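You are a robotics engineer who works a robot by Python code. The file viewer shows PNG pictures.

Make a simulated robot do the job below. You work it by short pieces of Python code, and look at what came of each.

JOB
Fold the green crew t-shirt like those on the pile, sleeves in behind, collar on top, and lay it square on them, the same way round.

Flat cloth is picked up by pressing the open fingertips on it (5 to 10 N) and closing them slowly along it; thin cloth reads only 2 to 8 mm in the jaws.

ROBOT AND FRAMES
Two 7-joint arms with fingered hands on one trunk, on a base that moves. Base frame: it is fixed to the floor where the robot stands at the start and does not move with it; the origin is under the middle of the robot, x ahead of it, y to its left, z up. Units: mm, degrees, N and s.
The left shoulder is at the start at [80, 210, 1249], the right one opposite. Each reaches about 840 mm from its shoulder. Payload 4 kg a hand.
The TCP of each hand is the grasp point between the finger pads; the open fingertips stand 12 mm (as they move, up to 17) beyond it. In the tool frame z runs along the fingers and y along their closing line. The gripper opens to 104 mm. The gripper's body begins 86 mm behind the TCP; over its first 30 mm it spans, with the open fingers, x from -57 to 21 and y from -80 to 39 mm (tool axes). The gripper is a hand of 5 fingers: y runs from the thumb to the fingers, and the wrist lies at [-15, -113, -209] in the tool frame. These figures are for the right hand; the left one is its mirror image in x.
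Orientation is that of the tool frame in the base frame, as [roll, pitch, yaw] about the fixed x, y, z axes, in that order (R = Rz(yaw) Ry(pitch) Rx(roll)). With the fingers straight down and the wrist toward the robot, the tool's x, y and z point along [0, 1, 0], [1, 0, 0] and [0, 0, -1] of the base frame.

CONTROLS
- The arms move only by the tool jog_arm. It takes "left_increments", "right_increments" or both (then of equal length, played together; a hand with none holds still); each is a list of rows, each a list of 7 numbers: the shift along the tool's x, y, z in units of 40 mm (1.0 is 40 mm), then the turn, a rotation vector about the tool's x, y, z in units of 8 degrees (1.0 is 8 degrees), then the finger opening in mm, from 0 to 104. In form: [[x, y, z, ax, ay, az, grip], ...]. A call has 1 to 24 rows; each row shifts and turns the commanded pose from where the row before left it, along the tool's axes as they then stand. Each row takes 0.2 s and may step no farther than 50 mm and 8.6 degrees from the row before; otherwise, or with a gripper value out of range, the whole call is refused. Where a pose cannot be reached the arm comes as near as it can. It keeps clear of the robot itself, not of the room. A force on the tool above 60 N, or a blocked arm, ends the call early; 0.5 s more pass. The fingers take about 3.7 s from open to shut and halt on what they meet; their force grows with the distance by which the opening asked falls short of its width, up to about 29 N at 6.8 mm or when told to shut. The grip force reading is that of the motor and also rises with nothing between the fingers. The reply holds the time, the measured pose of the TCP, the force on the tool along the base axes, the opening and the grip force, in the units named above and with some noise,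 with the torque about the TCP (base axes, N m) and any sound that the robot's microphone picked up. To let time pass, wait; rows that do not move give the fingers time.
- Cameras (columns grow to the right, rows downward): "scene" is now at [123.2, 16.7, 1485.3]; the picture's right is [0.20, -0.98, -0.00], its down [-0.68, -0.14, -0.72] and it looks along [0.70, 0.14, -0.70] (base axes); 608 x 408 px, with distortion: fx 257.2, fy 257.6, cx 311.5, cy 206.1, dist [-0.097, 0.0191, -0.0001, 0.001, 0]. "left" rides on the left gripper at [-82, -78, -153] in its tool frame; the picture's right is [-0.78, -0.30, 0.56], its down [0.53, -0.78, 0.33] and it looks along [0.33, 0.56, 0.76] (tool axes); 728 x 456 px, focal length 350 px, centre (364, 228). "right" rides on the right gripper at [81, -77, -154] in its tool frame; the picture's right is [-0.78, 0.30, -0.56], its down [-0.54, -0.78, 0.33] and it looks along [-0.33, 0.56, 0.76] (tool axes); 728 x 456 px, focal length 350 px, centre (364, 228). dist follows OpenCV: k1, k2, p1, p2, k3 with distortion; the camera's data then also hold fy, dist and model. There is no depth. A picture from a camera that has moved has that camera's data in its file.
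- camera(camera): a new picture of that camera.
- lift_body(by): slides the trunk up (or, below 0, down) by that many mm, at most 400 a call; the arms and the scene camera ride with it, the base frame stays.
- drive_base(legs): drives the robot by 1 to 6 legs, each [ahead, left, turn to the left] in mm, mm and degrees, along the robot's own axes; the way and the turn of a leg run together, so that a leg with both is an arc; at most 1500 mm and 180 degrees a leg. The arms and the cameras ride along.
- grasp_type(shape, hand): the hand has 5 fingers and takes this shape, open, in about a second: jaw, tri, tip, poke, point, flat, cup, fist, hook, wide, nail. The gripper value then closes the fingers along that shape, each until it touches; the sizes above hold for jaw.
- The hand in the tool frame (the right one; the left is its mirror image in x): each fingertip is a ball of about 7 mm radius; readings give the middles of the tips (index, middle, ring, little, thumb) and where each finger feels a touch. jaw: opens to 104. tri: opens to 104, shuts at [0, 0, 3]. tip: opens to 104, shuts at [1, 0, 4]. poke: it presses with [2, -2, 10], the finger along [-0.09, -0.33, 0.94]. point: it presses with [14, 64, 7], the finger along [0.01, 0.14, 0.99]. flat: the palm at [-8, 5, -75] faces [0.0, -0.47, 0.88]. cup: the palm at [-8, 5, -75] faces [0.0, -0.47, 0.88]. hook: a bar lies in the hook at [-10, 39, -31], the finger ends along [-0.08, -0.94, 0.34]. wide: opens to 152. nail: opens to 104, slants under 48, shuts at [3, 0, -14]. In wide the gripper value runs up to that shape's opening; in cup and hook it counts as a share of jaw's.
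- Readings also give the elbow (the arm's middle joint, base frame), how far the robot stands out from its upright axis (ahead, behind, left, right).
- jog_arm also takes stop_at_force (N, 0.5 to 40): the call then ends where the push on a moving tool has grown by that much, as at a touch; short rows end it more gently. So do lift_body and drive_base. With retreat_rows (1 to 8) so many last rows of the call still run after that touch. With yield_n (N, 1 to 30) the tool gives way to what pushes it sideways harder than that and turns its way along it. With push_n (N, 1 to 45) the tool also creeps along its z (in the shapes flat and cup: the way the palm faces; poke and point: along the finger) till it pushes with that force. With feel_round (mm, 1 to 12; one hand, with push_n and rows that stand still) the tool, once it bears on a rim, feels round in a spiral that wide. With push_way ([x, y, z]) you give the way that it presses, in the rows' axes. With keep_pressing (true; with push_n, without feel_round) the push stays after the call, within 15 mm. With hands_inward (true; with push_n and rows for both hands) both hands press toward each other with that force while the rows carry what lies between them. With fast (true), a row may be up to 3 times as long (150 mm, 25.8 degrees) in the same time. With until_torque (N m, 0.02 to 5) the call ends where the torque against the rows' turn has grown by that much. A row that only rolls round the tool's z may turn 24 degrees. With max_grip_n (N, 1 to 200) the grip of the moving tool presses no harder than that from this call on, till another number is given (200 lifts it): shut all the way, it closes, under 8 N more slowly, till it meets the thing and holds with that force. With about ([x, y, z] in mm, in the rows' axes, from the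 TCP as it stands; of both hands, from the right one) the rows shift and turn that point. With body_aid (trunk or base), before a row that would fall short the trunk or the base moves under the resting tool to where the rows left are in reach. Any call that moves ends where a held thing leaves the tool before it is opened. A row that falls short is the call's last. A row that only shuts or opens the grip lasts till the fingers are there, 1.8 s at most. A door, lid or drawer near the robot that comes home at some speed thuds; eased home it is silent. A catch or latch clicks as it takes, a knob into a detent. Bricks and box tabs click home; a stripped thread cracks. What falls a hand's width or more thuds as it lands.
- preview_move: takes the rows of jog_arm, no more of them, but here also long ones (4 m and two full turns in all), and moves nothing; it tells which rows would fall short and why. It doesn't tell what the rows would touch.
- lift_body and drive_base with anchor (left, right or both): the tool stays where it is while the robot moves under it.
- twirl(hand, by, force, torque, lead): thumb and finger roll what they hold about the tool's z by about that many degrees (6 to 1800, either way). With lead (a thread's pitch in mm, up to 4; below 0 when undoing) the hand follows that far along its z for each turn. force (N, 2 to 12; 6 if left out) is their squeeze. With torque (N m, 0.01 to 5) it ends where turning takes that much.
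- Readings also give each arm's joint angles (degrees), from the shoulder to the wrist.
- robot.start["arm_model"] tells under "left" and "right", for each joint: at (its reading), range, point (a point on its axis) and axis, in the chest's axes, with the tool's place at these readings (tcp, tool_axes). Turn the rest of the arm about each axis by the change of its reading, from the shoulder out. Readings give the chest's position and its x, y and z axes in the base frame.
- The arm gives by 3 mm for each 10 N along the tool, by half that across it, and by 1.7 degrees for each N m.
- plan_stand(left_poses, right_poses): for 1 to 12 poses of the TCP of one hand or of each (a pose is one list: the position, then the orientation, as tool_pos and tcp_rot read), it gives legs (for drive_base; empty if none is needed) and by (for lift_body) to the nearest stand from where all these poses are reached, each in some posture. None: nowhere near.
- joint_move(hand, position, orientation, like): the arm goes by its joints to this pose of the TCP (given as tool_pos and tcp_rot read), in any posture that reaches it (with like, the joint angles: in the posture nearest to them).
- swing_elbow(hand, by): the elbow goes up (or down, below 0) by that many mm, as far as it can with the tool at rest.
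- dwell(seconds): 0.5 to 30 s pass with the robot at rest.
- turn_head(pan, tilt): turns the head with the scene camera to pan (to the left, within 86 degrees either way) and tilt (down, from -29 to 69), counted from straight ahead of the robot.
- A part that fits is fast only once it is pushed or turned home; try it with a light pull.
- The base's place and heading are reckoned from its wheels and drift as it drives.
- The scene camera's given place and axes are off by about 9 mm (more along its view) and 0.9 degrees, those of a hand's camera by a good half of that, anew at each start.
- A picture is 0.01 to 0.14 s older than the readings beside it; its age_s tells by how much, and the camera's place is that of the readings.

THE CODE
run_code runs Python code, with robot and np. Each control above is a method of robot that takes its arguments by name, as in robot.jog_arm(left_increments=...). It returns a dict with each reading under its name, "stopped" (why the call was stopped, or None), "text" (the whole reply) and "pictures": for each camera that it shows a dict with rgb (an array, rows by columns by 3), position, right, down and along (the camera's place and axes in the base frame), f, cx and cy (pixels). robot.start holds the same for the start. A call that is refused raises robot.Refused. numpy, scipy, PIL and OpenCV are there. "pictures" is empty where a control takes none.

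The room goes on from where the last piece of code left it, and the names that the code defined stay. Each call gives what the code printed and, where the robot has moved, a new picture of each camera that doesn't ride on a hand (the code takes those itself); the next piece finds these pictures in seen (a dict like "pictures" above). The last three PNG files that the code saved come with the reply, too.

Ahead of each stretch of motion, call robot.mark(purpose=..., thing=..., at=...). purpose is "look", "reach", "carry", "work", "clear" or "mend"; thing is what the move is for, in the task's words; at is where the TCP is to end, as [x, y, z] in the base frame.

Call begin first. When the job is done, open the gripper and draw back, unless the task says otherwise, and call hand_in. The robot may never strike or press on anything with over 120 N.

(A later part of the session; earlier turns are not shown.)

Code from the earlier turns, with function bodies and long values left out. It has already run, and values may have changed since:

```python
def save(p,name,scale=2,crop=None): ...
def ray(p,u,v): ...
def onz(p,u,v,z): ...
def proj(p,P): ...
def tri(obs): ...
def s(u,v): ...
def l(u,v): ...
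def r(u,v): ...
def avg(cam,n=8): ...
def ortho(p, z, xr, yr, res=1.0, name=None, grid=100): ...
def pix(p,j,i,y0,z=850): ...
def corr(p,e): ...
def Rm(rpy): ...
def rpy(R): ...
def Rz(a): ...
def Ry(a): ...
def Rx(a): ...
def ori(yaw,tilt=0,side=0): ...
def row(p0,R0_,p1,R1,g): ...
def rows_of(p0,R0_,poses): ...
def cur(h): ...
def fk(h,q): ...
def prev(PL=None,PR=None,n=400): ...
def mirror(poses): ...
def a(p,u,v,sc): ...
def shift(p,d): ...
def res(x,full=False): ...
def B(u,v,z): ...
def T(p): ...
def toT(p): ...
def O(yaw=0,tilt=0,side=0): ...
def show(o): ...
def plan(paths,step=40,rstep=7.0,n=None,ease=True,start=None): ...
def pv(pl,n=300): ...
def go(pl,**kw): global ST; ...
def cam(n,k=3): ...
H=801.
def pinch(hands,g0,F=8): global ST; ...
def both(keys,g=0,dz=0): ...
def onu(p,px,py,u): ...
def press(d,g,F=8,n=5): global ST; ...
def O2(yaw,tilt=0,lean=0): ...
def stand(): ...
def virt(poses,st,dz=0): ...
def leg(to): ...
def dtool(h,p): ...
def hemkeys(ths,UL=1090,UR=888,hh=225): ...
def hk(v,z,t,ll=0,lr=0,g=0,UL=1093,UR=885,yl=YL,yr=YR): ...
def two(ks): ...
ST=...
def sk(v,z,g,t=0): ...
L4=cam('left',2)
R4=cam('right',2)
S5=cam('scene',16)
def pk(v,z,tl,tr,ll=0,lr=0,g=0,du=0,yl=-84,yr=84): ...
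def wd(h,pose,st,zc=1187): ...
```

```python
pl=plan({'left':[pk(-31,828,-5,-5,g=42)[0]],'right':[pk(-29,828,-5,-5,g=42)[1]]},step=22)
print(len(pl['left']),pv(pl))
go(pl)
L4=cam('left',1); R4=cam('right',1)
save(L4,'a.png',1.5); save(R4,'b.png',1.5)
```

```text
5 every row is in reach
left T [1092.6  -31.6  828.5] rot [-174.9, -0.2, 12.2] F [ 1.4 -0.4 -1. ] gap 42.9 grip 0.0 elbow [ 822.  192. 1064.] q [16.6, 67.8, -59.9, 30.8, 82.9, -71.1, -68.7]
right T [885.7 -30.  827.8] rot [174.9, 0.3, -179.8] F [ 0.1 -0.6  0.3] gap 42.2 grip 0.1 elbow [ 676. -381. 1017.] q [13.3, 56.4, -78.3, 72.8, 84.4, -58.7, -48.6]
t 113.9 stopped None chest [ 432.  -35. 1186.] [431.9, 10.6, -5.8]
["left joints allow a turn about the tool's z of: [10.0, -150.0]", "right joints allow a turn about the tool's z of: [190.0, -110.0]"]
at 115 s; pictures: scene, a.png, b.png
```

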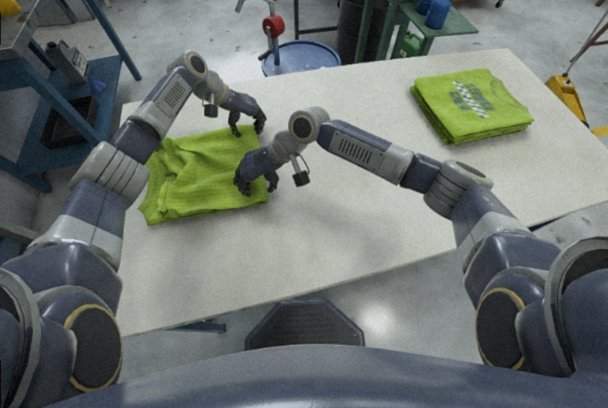

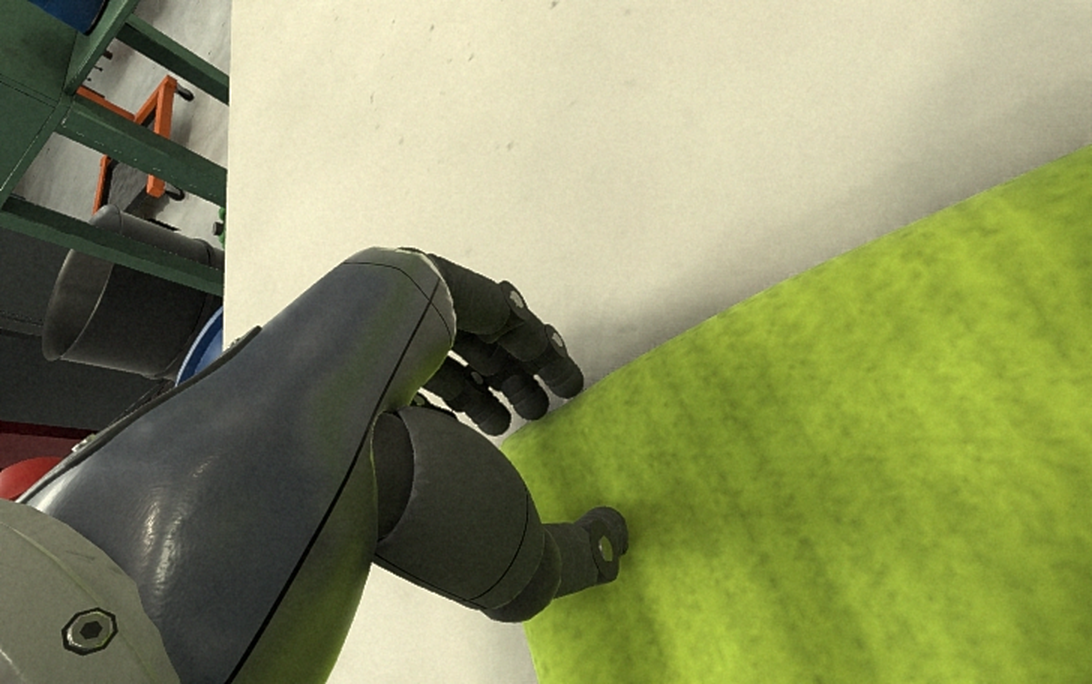

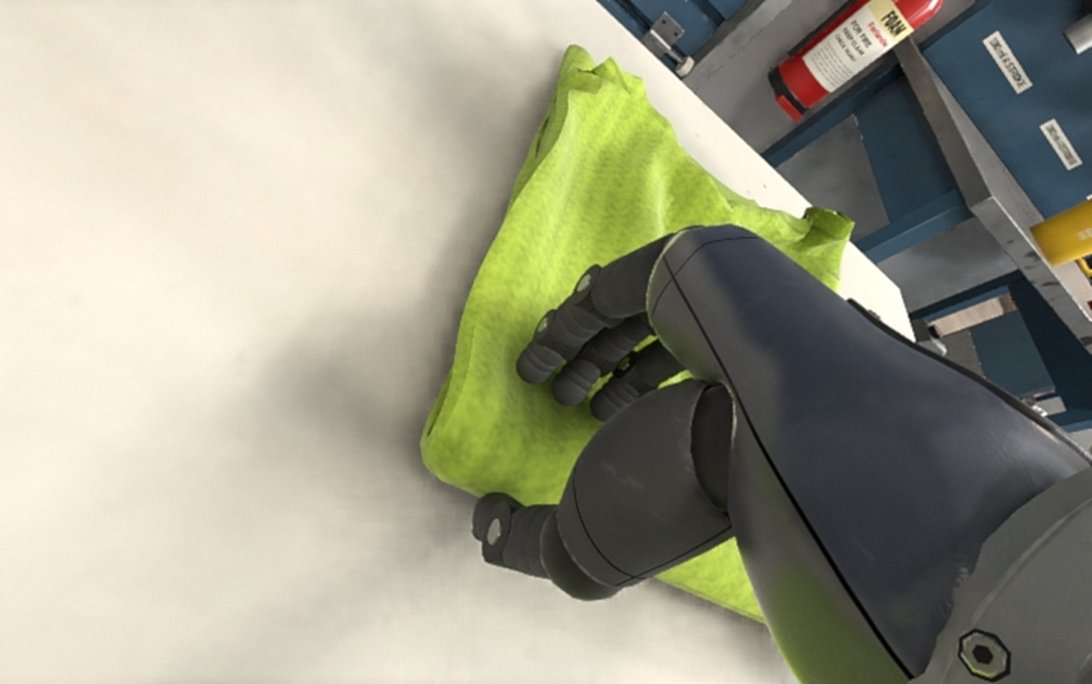

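```python
press({'left':dtool('left',B(1092,-32,822)),'right':dtool('right',B(885,-31,822))},42,F=7,n=5)
if min(ST['left_force'][2],ST['right_force'][2])>4.0:
    robot.mark(purpose='carry',thing='green crew t-shirt',at=list(B(1143,-630,880)))
    pinch(('left','right'),40,F=7)
L4=cam('left',1); R4=cam('right',1); S5=cam('scene',8)
save(L4,'a.png',1.5); save(R4,'b.png',1.5); save(S5,'c.png',7,(125,90,315,235))
print(ST['left_fingertips'],ST['right_fingertips'])
```

```text
left T [1091.4  -32.9  815.7] rot [-174.7, -0.4, 12.2] F [-0.1  0.   6.4] gap 41.8 grip 0.1 elbow [ 820.  186. 1060.] q [15.5, 66.9, -59.5, 28.8, 82.6, -69.8, -70.3]
right T [884.5 -29.3 816.5] rot [174.5, 0.4, -179.9] F [-1.1 -1.3  6.4] gap 42.2 grip 0.0 elbow [ 672. -379. 1010.] q [13.2, 54.8, -78.3, 71.6, 84.1, -57.6, -50.3]
t 120.2 stopped None chest [ 430.  -36. 1186.] [431.9, 10.6, -5.8]
['left_mean force: [0.63, -0.05, 4.95]', 'right_mean force: [-1.04, -1.22, 5.8]', "left joints allow a turn about the tool's z of: [10.0, -150.0]", "right joints allow a turn about the tool's z of: [180.0, -90.0]"]
left T [1091.7  -32.2  814.9] rot [-175.0, -0.5, 12.1] F [ 0.7 -0.2  7.1] gap 8.3 grip 29.1 elbow [ 820.  186. 1059.] q [15.6, 66.8, -59.2, 28.6, 82.7, -69.8, -70.7]
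right T [885.5 -28.9 817.2] rot [174.5, 0.5, -179.8] F [ 0.8 -0.4  5.5] gap 9.4 grip 29.2 elbow [ 673. -378. 1011.] q [13.0, 54.9, -78.1, 71.5, 84.2, -57.7, -50.4]
t 125.1 stopped None chest [ 430.  -35. 1186.] [432.0, 10.6, -5.8]
['left_mean force: [-0.17, -0.35, 6.66]', 'right_mean force: [0.0, 0.13, 6.87]', "left joints allow a turn about the tool's z of: [10.0, -150.0]", "right joints allow a turn about the tool's z of: [180.0, -90.0]"]
[[-7.0, 13.1, 4.1], [10.6, 12.6, 4.2], [28.0, 10.4, 0.5], [43.0, 8.5, -10.9], [-0.5, -6.6, 0.1]] [[4.3, 13.6, 3.4], [-11.3, 13.7, 3.5], [-27.4, 11.1, 1.7], [-43.4, 10.1, -12.0], [0.0, -5.2, 0.5]]
at 125 s; pictures: scene, a.png, b.png, c.png
```

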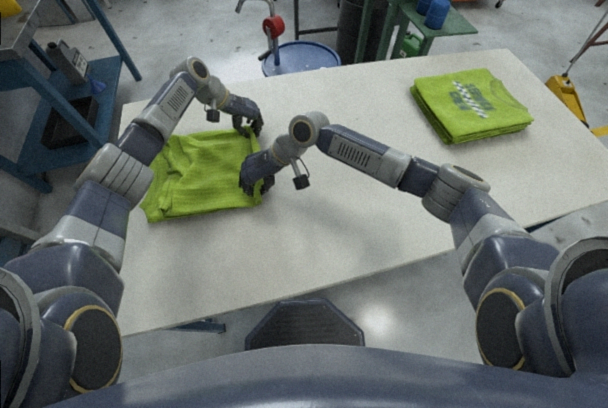

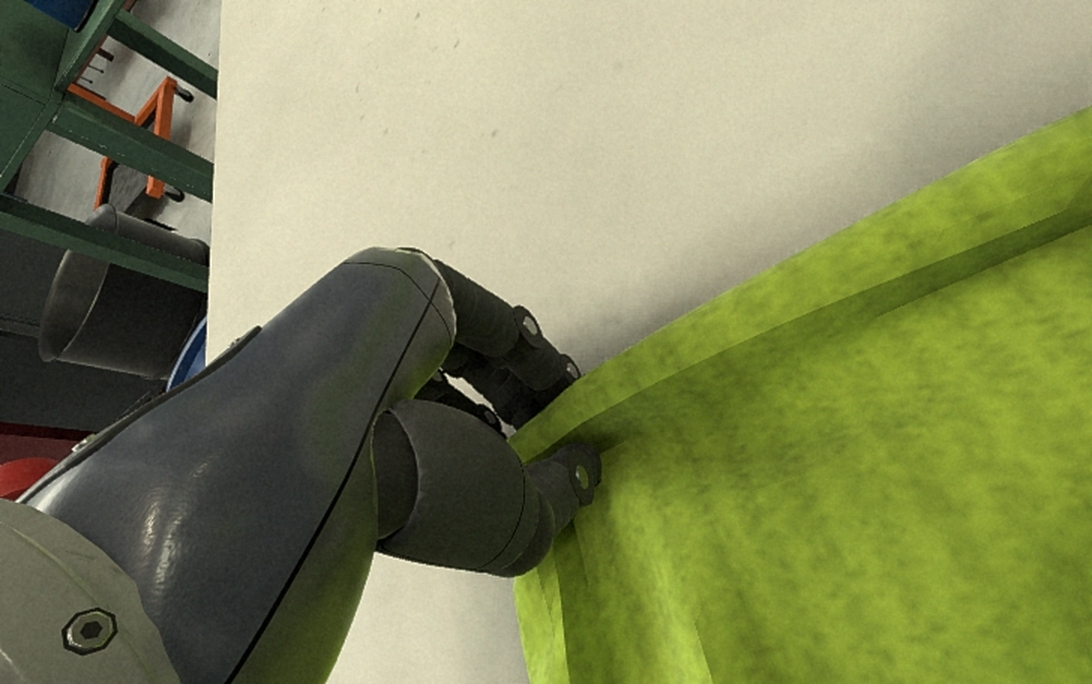

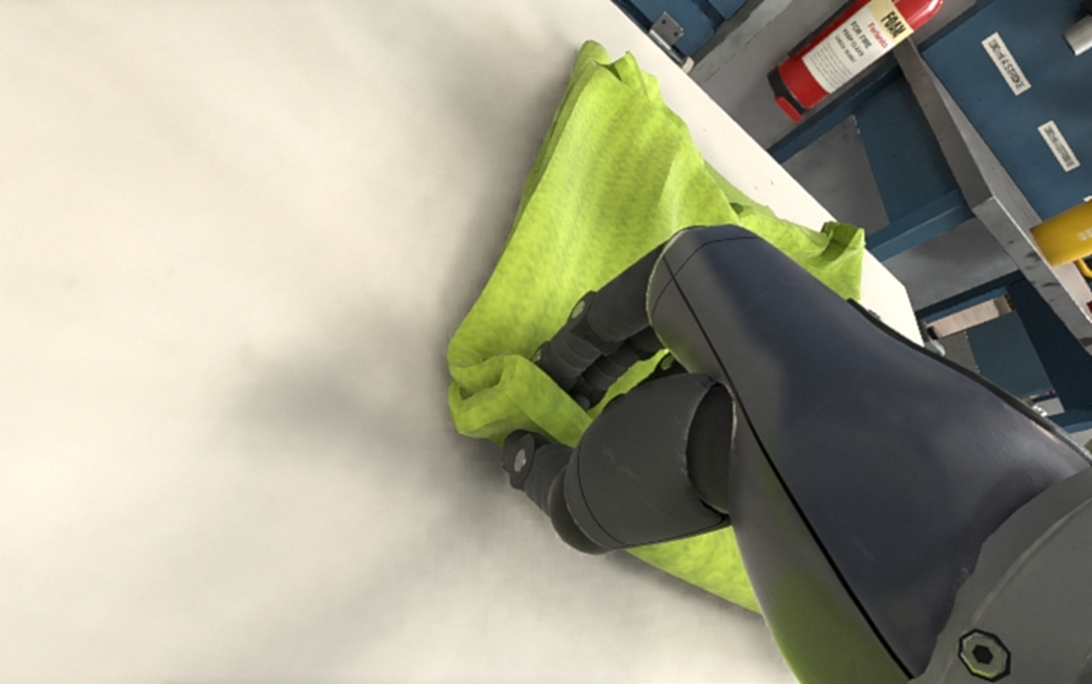

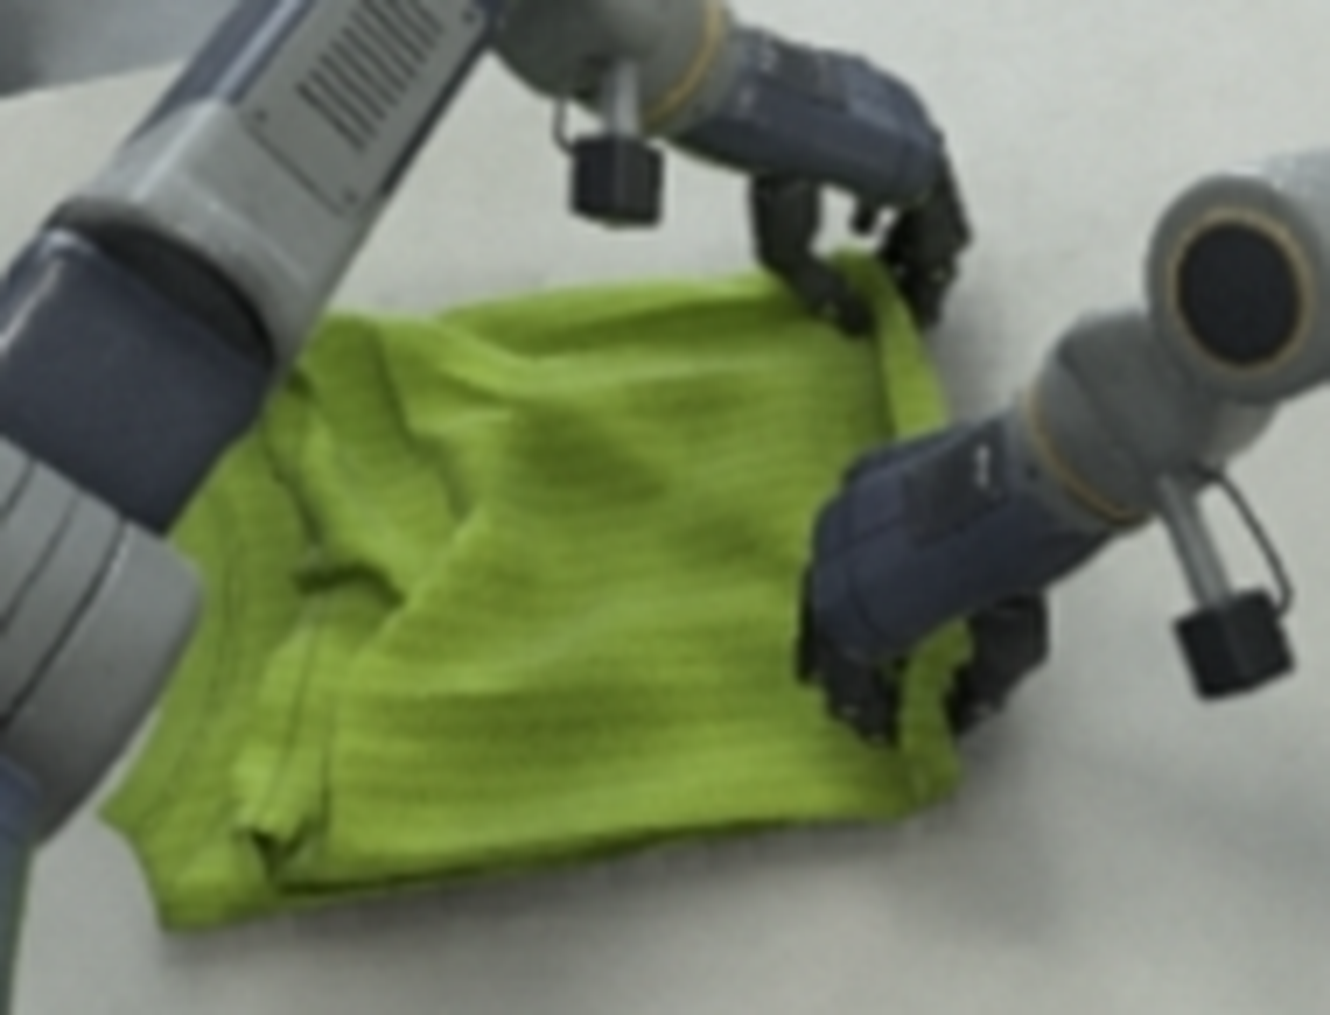

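```python
A3=(440,-705,-21)
hang=two([pk(-975,1200,38,10,10,2,du=51)])
P1=two([pk(-28,900,2,0),pk(-35,1030,12,3,2),pk(-110,1160,25,7,5,1)])
pl=plan({h:P1[h]+virt(hang[h],A3) for h in P1},step=27)
print(len(pl['left']),[T(pl[h][-1][0]).round() for h in pl],pv({h:pl[h][1::2] for h in pl}))
if 'every row' in pv({h:pl[h][1::2] for h in pl}):
    go(pl)
    L4=cam('left',1); R4=cam('right',1); S5=cam('scene',8)
    save(L4,'a.png',1.5); save(R4,'b.png',1.5); save(S5,'c.png',2.5)
```

```text
22 [array([1166., -200., 1200.]), array([ 961., -231., 1200.])] every row is in reach
left T [1168.6 -197.3 1194.6] rot [140.8, -10.0, 21.6] F [ 0.2 -1.9 -0.9] gap 6.7 grip 29.0 elbow [ 849.  124. 1174.] q [4.6, 90.6, -33.4, 22.5, 97.0, -60.6, -68.9]
right T [ 963.3 -227.6 1196.3] rot [-169.9, 1.6, -170.7] F [1.  0.2 0.3] gap 8.6 grip 29.0 elbow [ 728. -374. 1262.] q [8.2, 106.4, -57.1, 33.6, 99.3, -112.2, -67.5]
t 131.0 stopped None chest [ 432.  -36. 1188.] [431.9, 10.6, -5.8]
["left joints allow a turn about the tool's z of: [0.0, -130.0]", "right joints allow a turn about the tool's z of: [70.0, -10.0]"]
at 132 s; pictures: scene, a.png, b.png, c.png
```

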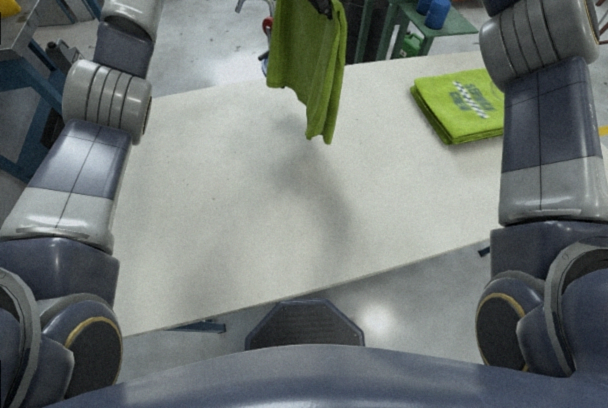

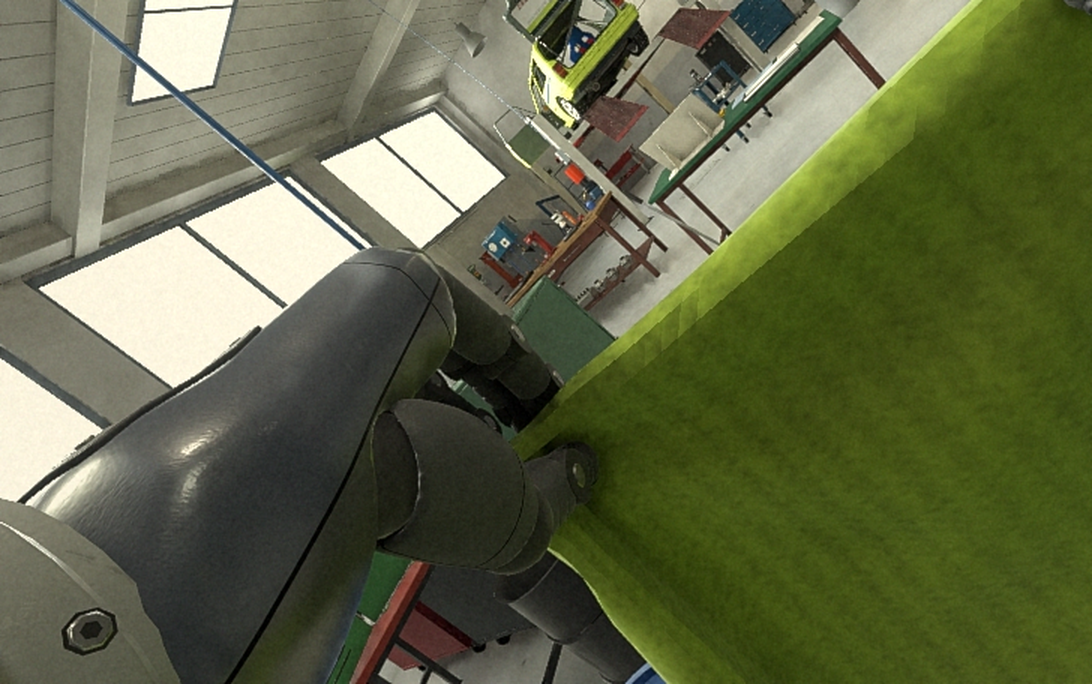

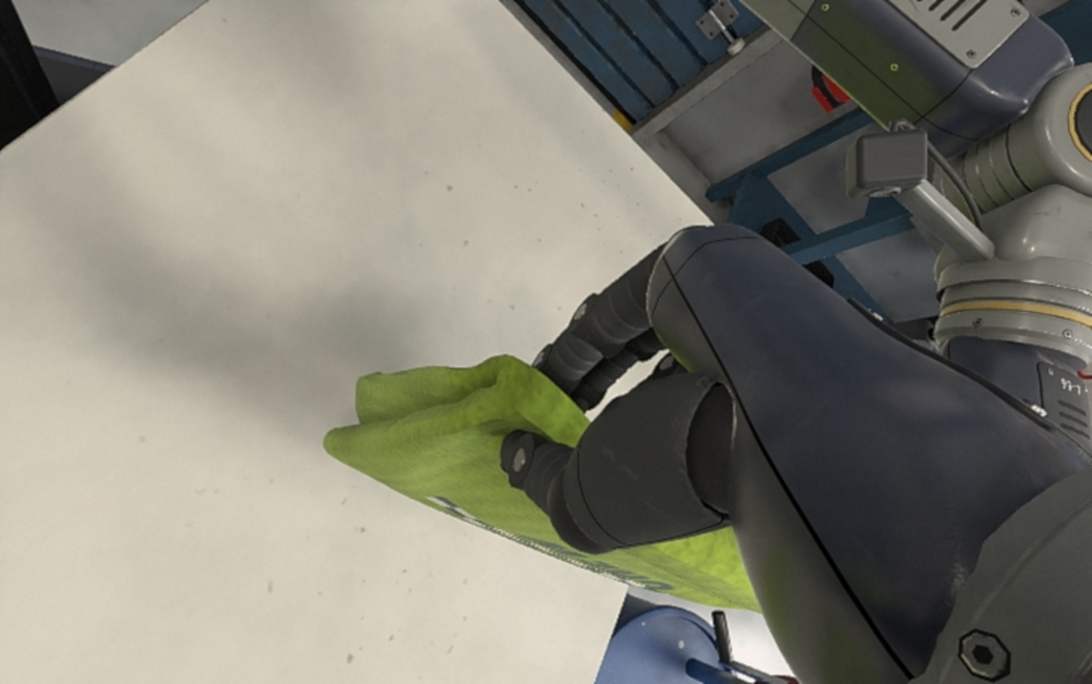

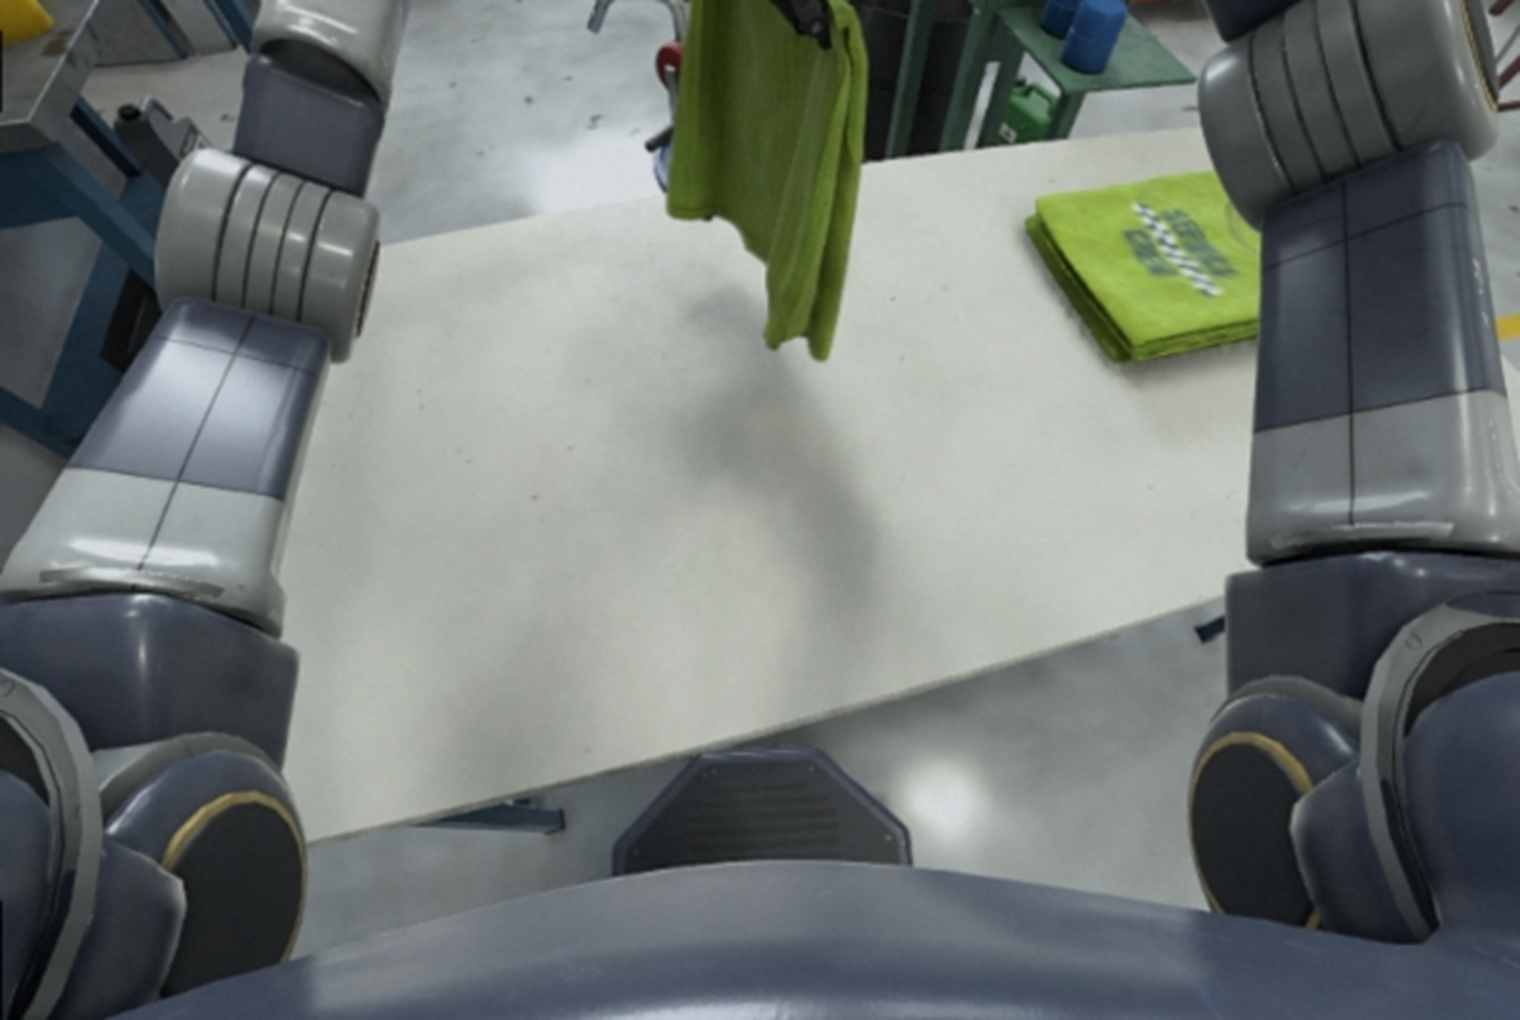

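```python
print(tri([(S5,*a(None,820,358,2.5)),(R4,*a(None,326,440,1.5))]), tri([(S5,*a(None,772,347,2.5)),(R4,*a(None,360,378,1.5))]), onu(S5,*a(None,820,358,2.5),932))
zb=onu(S5,*a(None,820,358,2.5),932)[2]
if zb>875:
    lg=leg(A3); print(lg)
    ST=robot.drive_base(legs=[lg]); show(ST); print(stand())
    S6=cam('scene',10); R4=cam('right',2)
    save(S6,'a.png',2.5); save(R4,'b.png',1.5); ortho(S6,853,(800,1300),(-1150,-450),0.6,'c.png',50)
```

```text
(array([ 947.5, -234.3,  875.8]), [2.8, 2.8]) (array([ 938.1, -181.5,  915.8]), [5.4, 5.4]) [ 932.         -224.98594983  897.32457698]
[200.5933530204438, -636.2455539913705, -8.669586175696605]
left T [1143.5 -969.1 1193.7] rot [140.9, -9.8, 12.9] F [ 1.6 -2.8 -1.5] gap 6.7 grip 29.3 elbow [ 876. -603. 1175.] q [4.5, 90.8, -33.3, 22.1, 97.0, -60.8, -69.0]
right T [ 936.1 -968.6 1196. ] rot [-169.9, 1.5, -179.5] F [ 0.9  1.1 -0.8] gap 8.6 grip 29.2 elbow [  681. -1076.  1262.] q [8.2, 106.5, -57.1, 33.3, 99.2, -112.3, -67.6]
t 136.4 stopped None chest [ 440. -698. 1188.] [514.4, -641.0, -14.2]
[ 438.16106084 -695.34397586  -20.73041382]
at 138 s; pictures: scene, a.png, b.png, c.png
```

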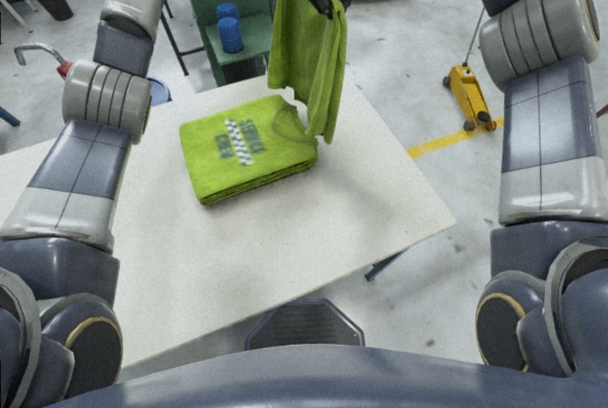

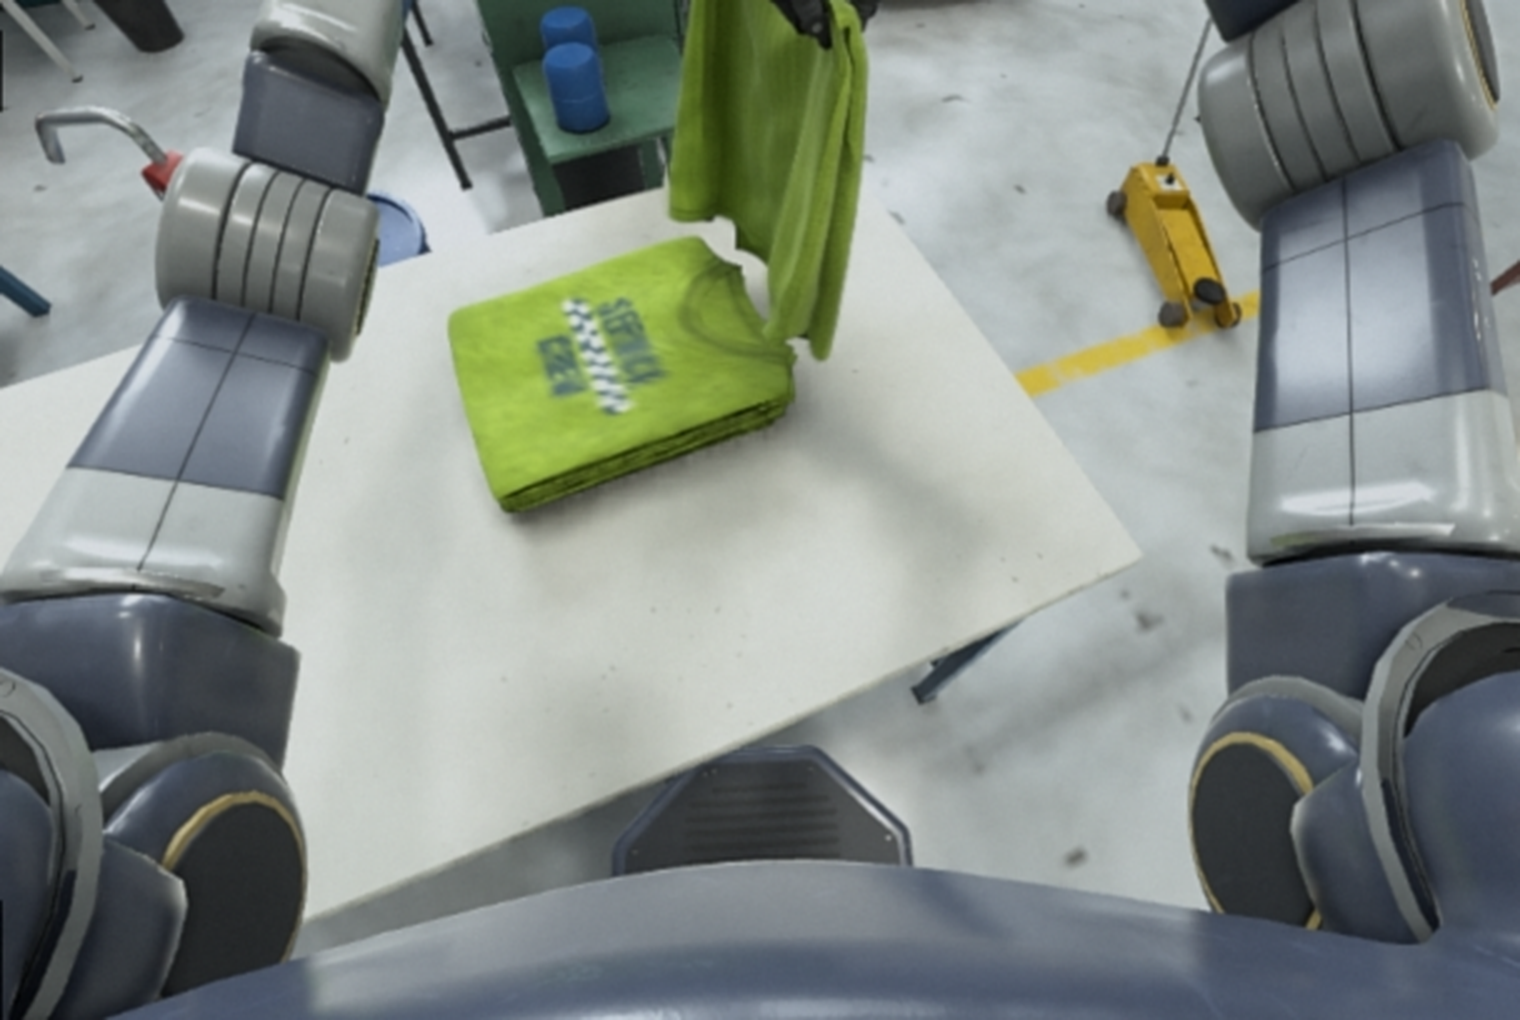

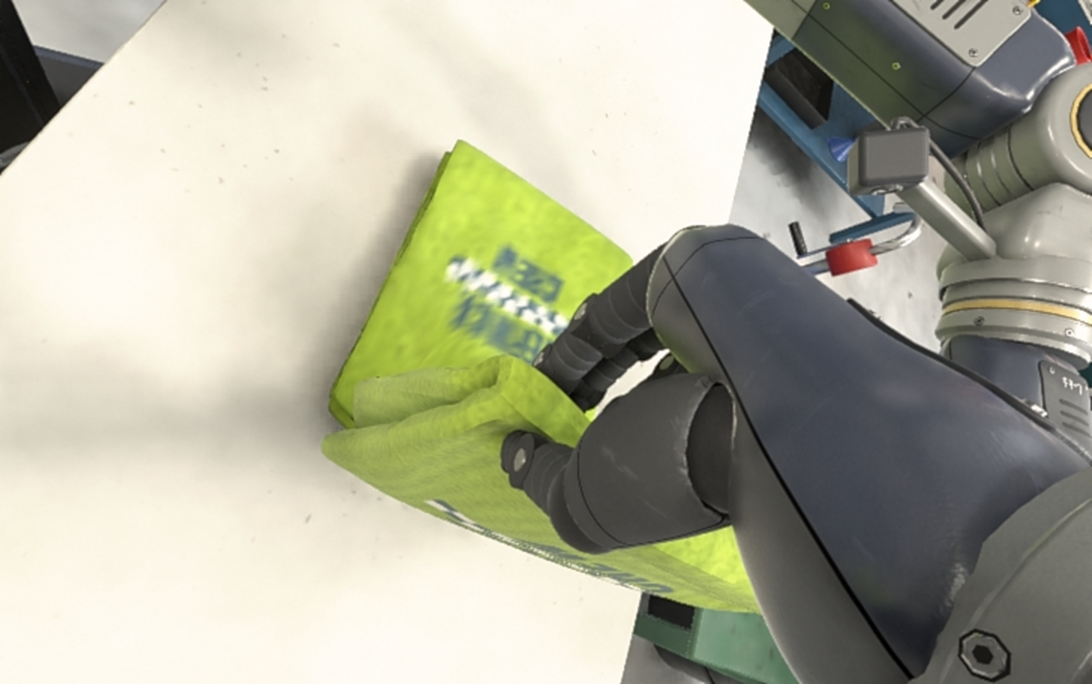

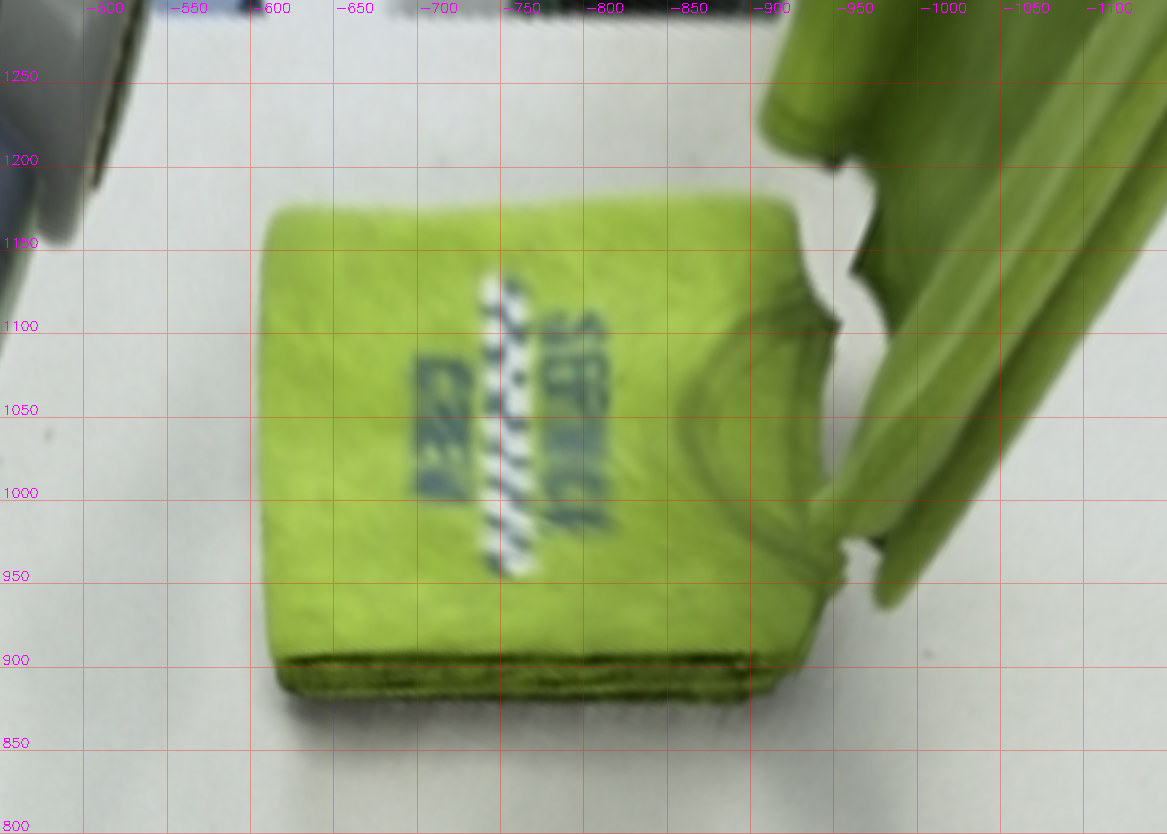

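```python
print('far hem corner',onu(S6,*a(None,670,215,2.5),1165).round(),onu(S6,*a(None,670,215,2.5),1180).round(),'near hem',onu(S6,*a(None,768,345,2.5),935).round(),'near shoulder',onu(S6,*a(None,820,358,2.5),910).round())
print('pile near fold corner',onz(R4,*a(None,460,140,1.5),851).round(),'checker near end',onz(R4,*a(None,448,266,1.5),855).round(),'near collar corner',onz(R4,*a(None,331,393,1.5),848).round())
print('checker near end tri',tri([(S6,*proj(S6,[955,-755,853])[0]),(R4,*a(None,448,266,1.5))]))
DU=50
K1=[pk(-995,1160,44,12,12,2,du=DU),pk(-995,1118,44,14,12,2,du=DU),pk(-920,1108,42,18,11,2,du=DU),pk(-842,1060,40,22,10,2,du=DU),pk(-762,988,38,27,10,3,du=DU)]
K2=[pk(-697,922,38,32,10,5,du=DU),pk(-662,888,39,35,10,7,du=DU),pk(-640,876,40,36,10,8,du=DU),pk(-600,905,35,30,10,8,du=DU)]
print({h:[wd(h,p,stand()) for p in two(K1+K2)[h]] for h in ('left','right')})
pl=plan(two(K1+K2),step=35,ease=False); print(len(pl['left']),pv(pl))
```

```text
far hem corner [1165. -891.  903.] [1180. -894.  891.] near hem [ 935. -915.  905.] near shoulder [ 910. -963.  891.]
pile near fold corner [ 909. -620.  851.] checker near end [ 955. -766.  855.] near collar corner [ 908. -932.  848.]
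checker near end tri (array([ 959.3, -757.3,  843.7]), [3.1, 3.1])
{'left': [585, 583, 557, 541, 541, 559, 577, 587, 575], 'right': [554, 539, 523, 514, 521, 545, 564, 576, 579]}
18 every row is in reach
at 138 s; pictures: scene
```

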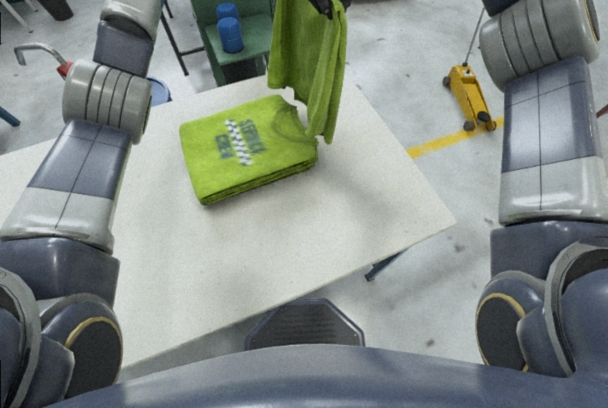

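```python
K1=[pk(-1018,1180,48,12,15,2,du=DU),pk(-1020,1128,48,14,15,2,du=DU),pk(-940,1116,44,18,12,2,du=DU),pk(-850,1066,40,22,10,2,du=DU),pk(-765,990,38,27,10,3,du=DU)]
print({h:[wd(h,p,stand()) for p in two(K1)[h]] for h in ('left','right')})
pl=plan(two(K1),step=21); r_=pv({h:pl[h][:24] for h in pl}); print(len(pl['left']),r_)
if 'every row' in r_:
    robot.mark(purpose='carry',thing='green crew t-shirt',at=list(B(1142,-640,876)))
    go(pl)
    L4=cam('left',1); R4=cam('right',1); S5=cam('scene',8)
    save(L4,'a.png',1.5); save(R4,'b.png',1.5); save(S5,'c.png',5,(120,20,420,240))
```

```text
{'left': [593, 592, 562, 542, 540], 'right': [568, 549, 528, 514, 520]}
22 every row is in reach
left T [1142.2 -764.7  990.1] rot [140.6, -9.7, 12.5] F [-0.4 -1.7 -1.6] gap 6.6 grip 29.5 elbow [ 829. -479. 1020.] q [30.0, 59.1, -29.5, 44.4, 98.4, -73.3, -86.5]
right T [ 935.2 -764.6  989.9] rot [-153.3, 3.0, -179.6] F [ 0.7 -1.8 -0.3] gap 8.6 grip 29.1 elbow [ 729. -984. 1170.] q [-12.3, 87.5, -74.4, 52.4, 82.8, -90.9, -41.3]
t 143.7 stopped None chest [ 440. -696. 1189.] [514.4, -641.1, -14.2]
["left joints allow a turn about the tool's z of: [30.0, -220.0]", "right joints allow a turn about the tool's z of: [160.0, -40.0]"]
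at 144 s; pictures: scene, a.png, b.png, c.png
```

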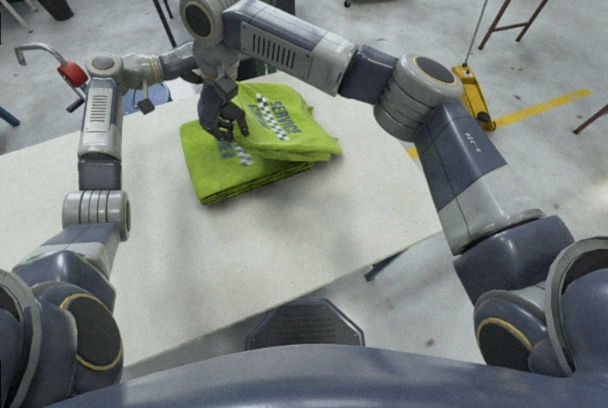

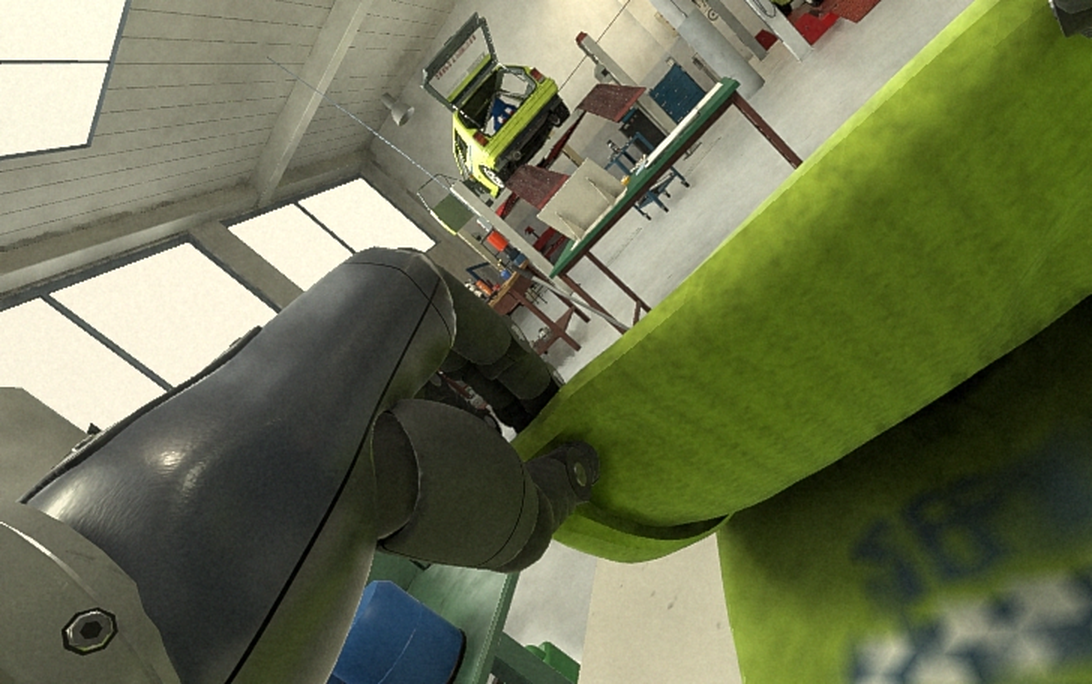

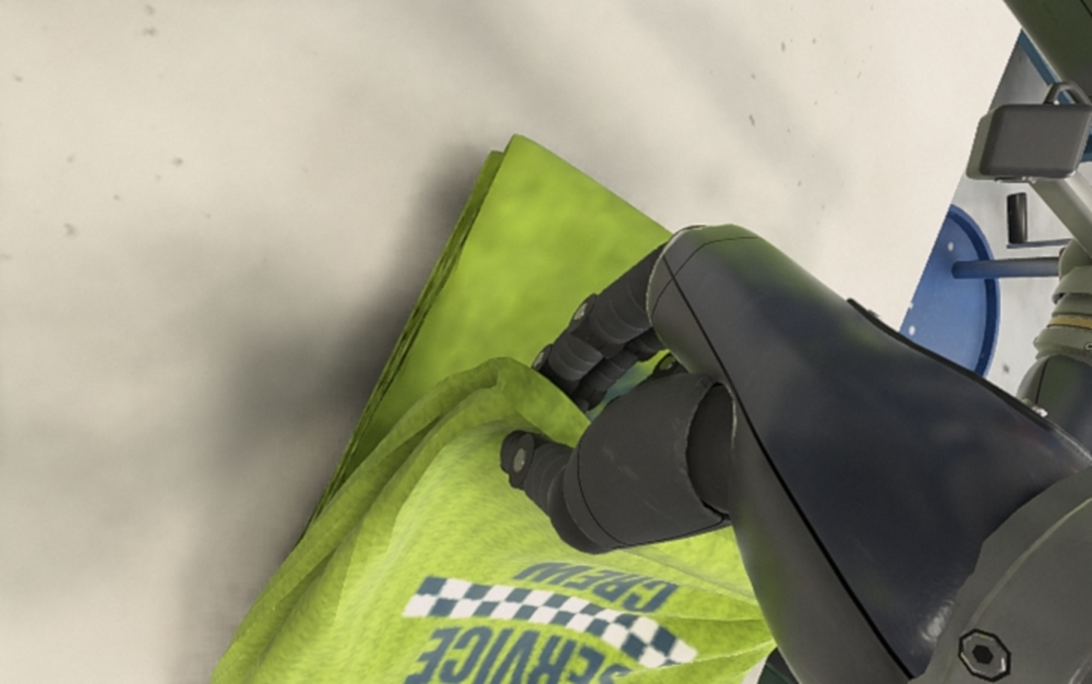

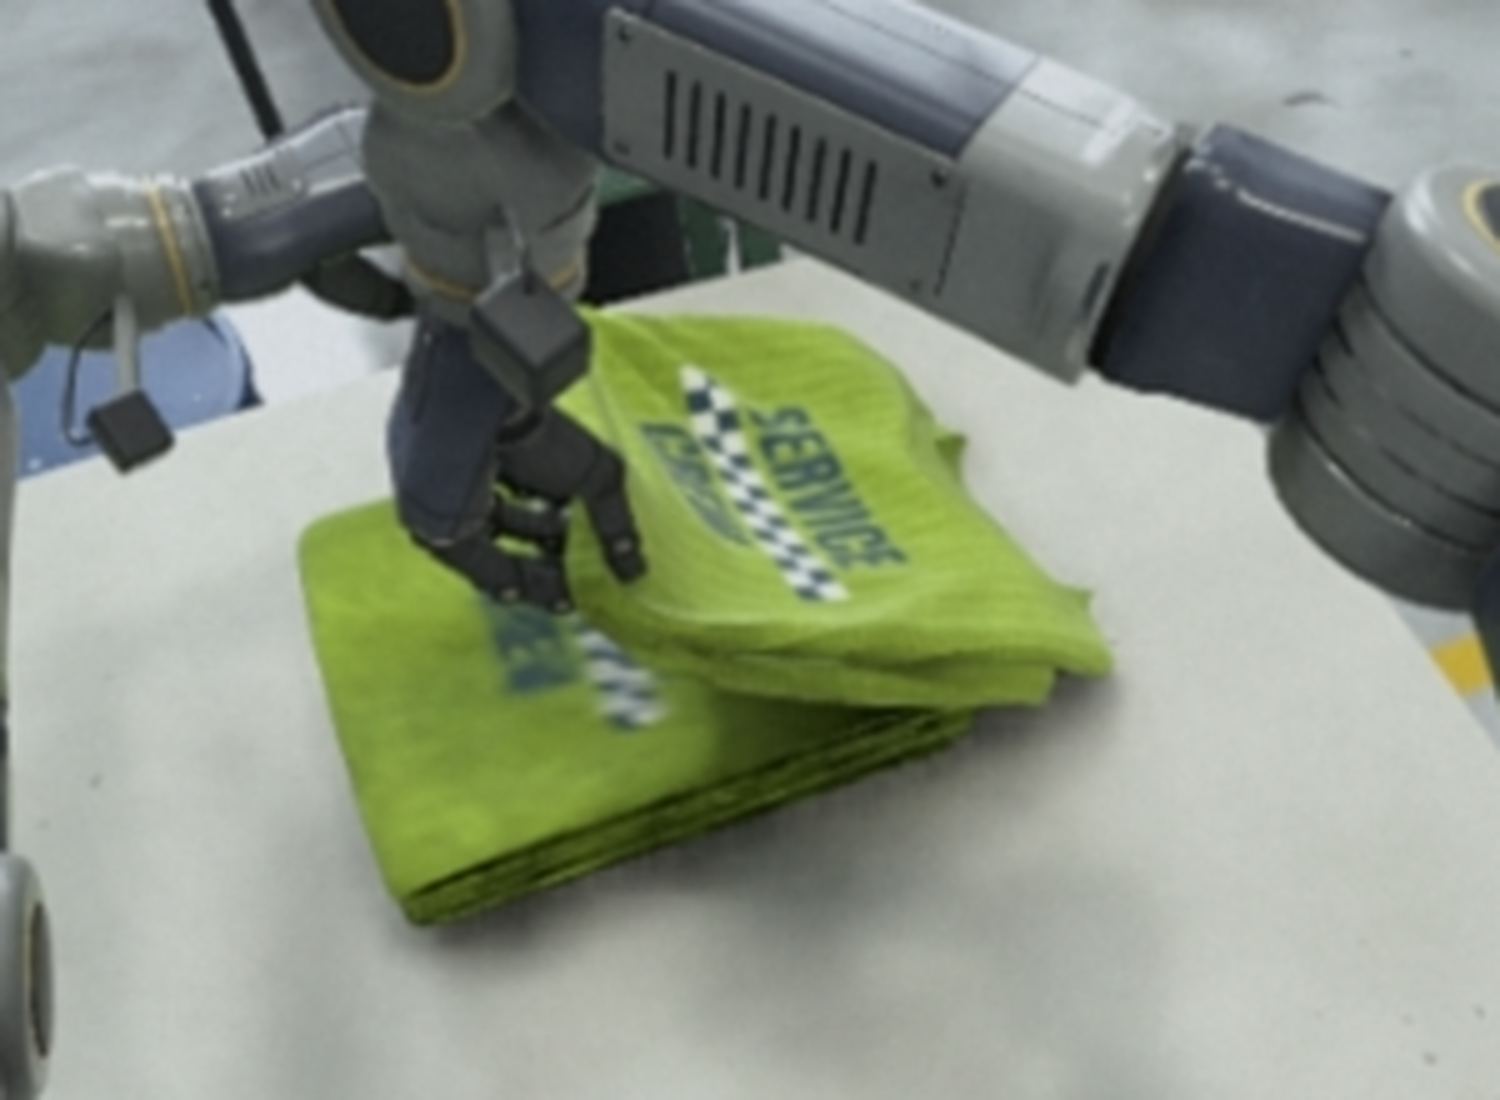

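```python
pl=plan(two([pk(-700,925,38,32,10,5,du=DU),pk(-660,884,39,35,10,7,du=DU)]),step=20)
print(len(pl['left']),pv(pl))
go(pl)
L4=cam('left',1); R4=cam('right',1); S5=cam('scene',10)
save(L4,'a.png',1.5); save(R4,'b.png',1.5); ortho(S5,868,(800,1300),(-1150,-450),0.6,'c.png',50)
```

```text
10 every row is in reach
left T [1142.5 -660.2  885.6] rot [140.0, -10.0, 12.7] F [-0.2 -2.9  0.5] gap 6.1 grip 29.4 elbow [ 817. -454. 1011.] q [36.6, 57.3, -28.1, 25.1, 101.8, -83.4, -109.4]
right T [ 934.4 -660.   884.4] rot [-145.8, 6.9, -179.1] F [ 0.8 -1.   0.3] gap 8.5 grip 28.7 elbow [ 727. -866. 1139.] q [-35.4, 81.1, -82.8, 32.1, 75.3, -79.6, -37.7]
t 146.3 stopped None chest [ 440. -696. 1188.] [514.4, -641.1, -14.2]
["left joints allow a turn about the tool's z of: [10.0, -120.0]", "right joints allow a turn about the tool's z of: [80.0, -10.0]"]
at 147 s; pictures: scene, a.png, b.png, c.png
```

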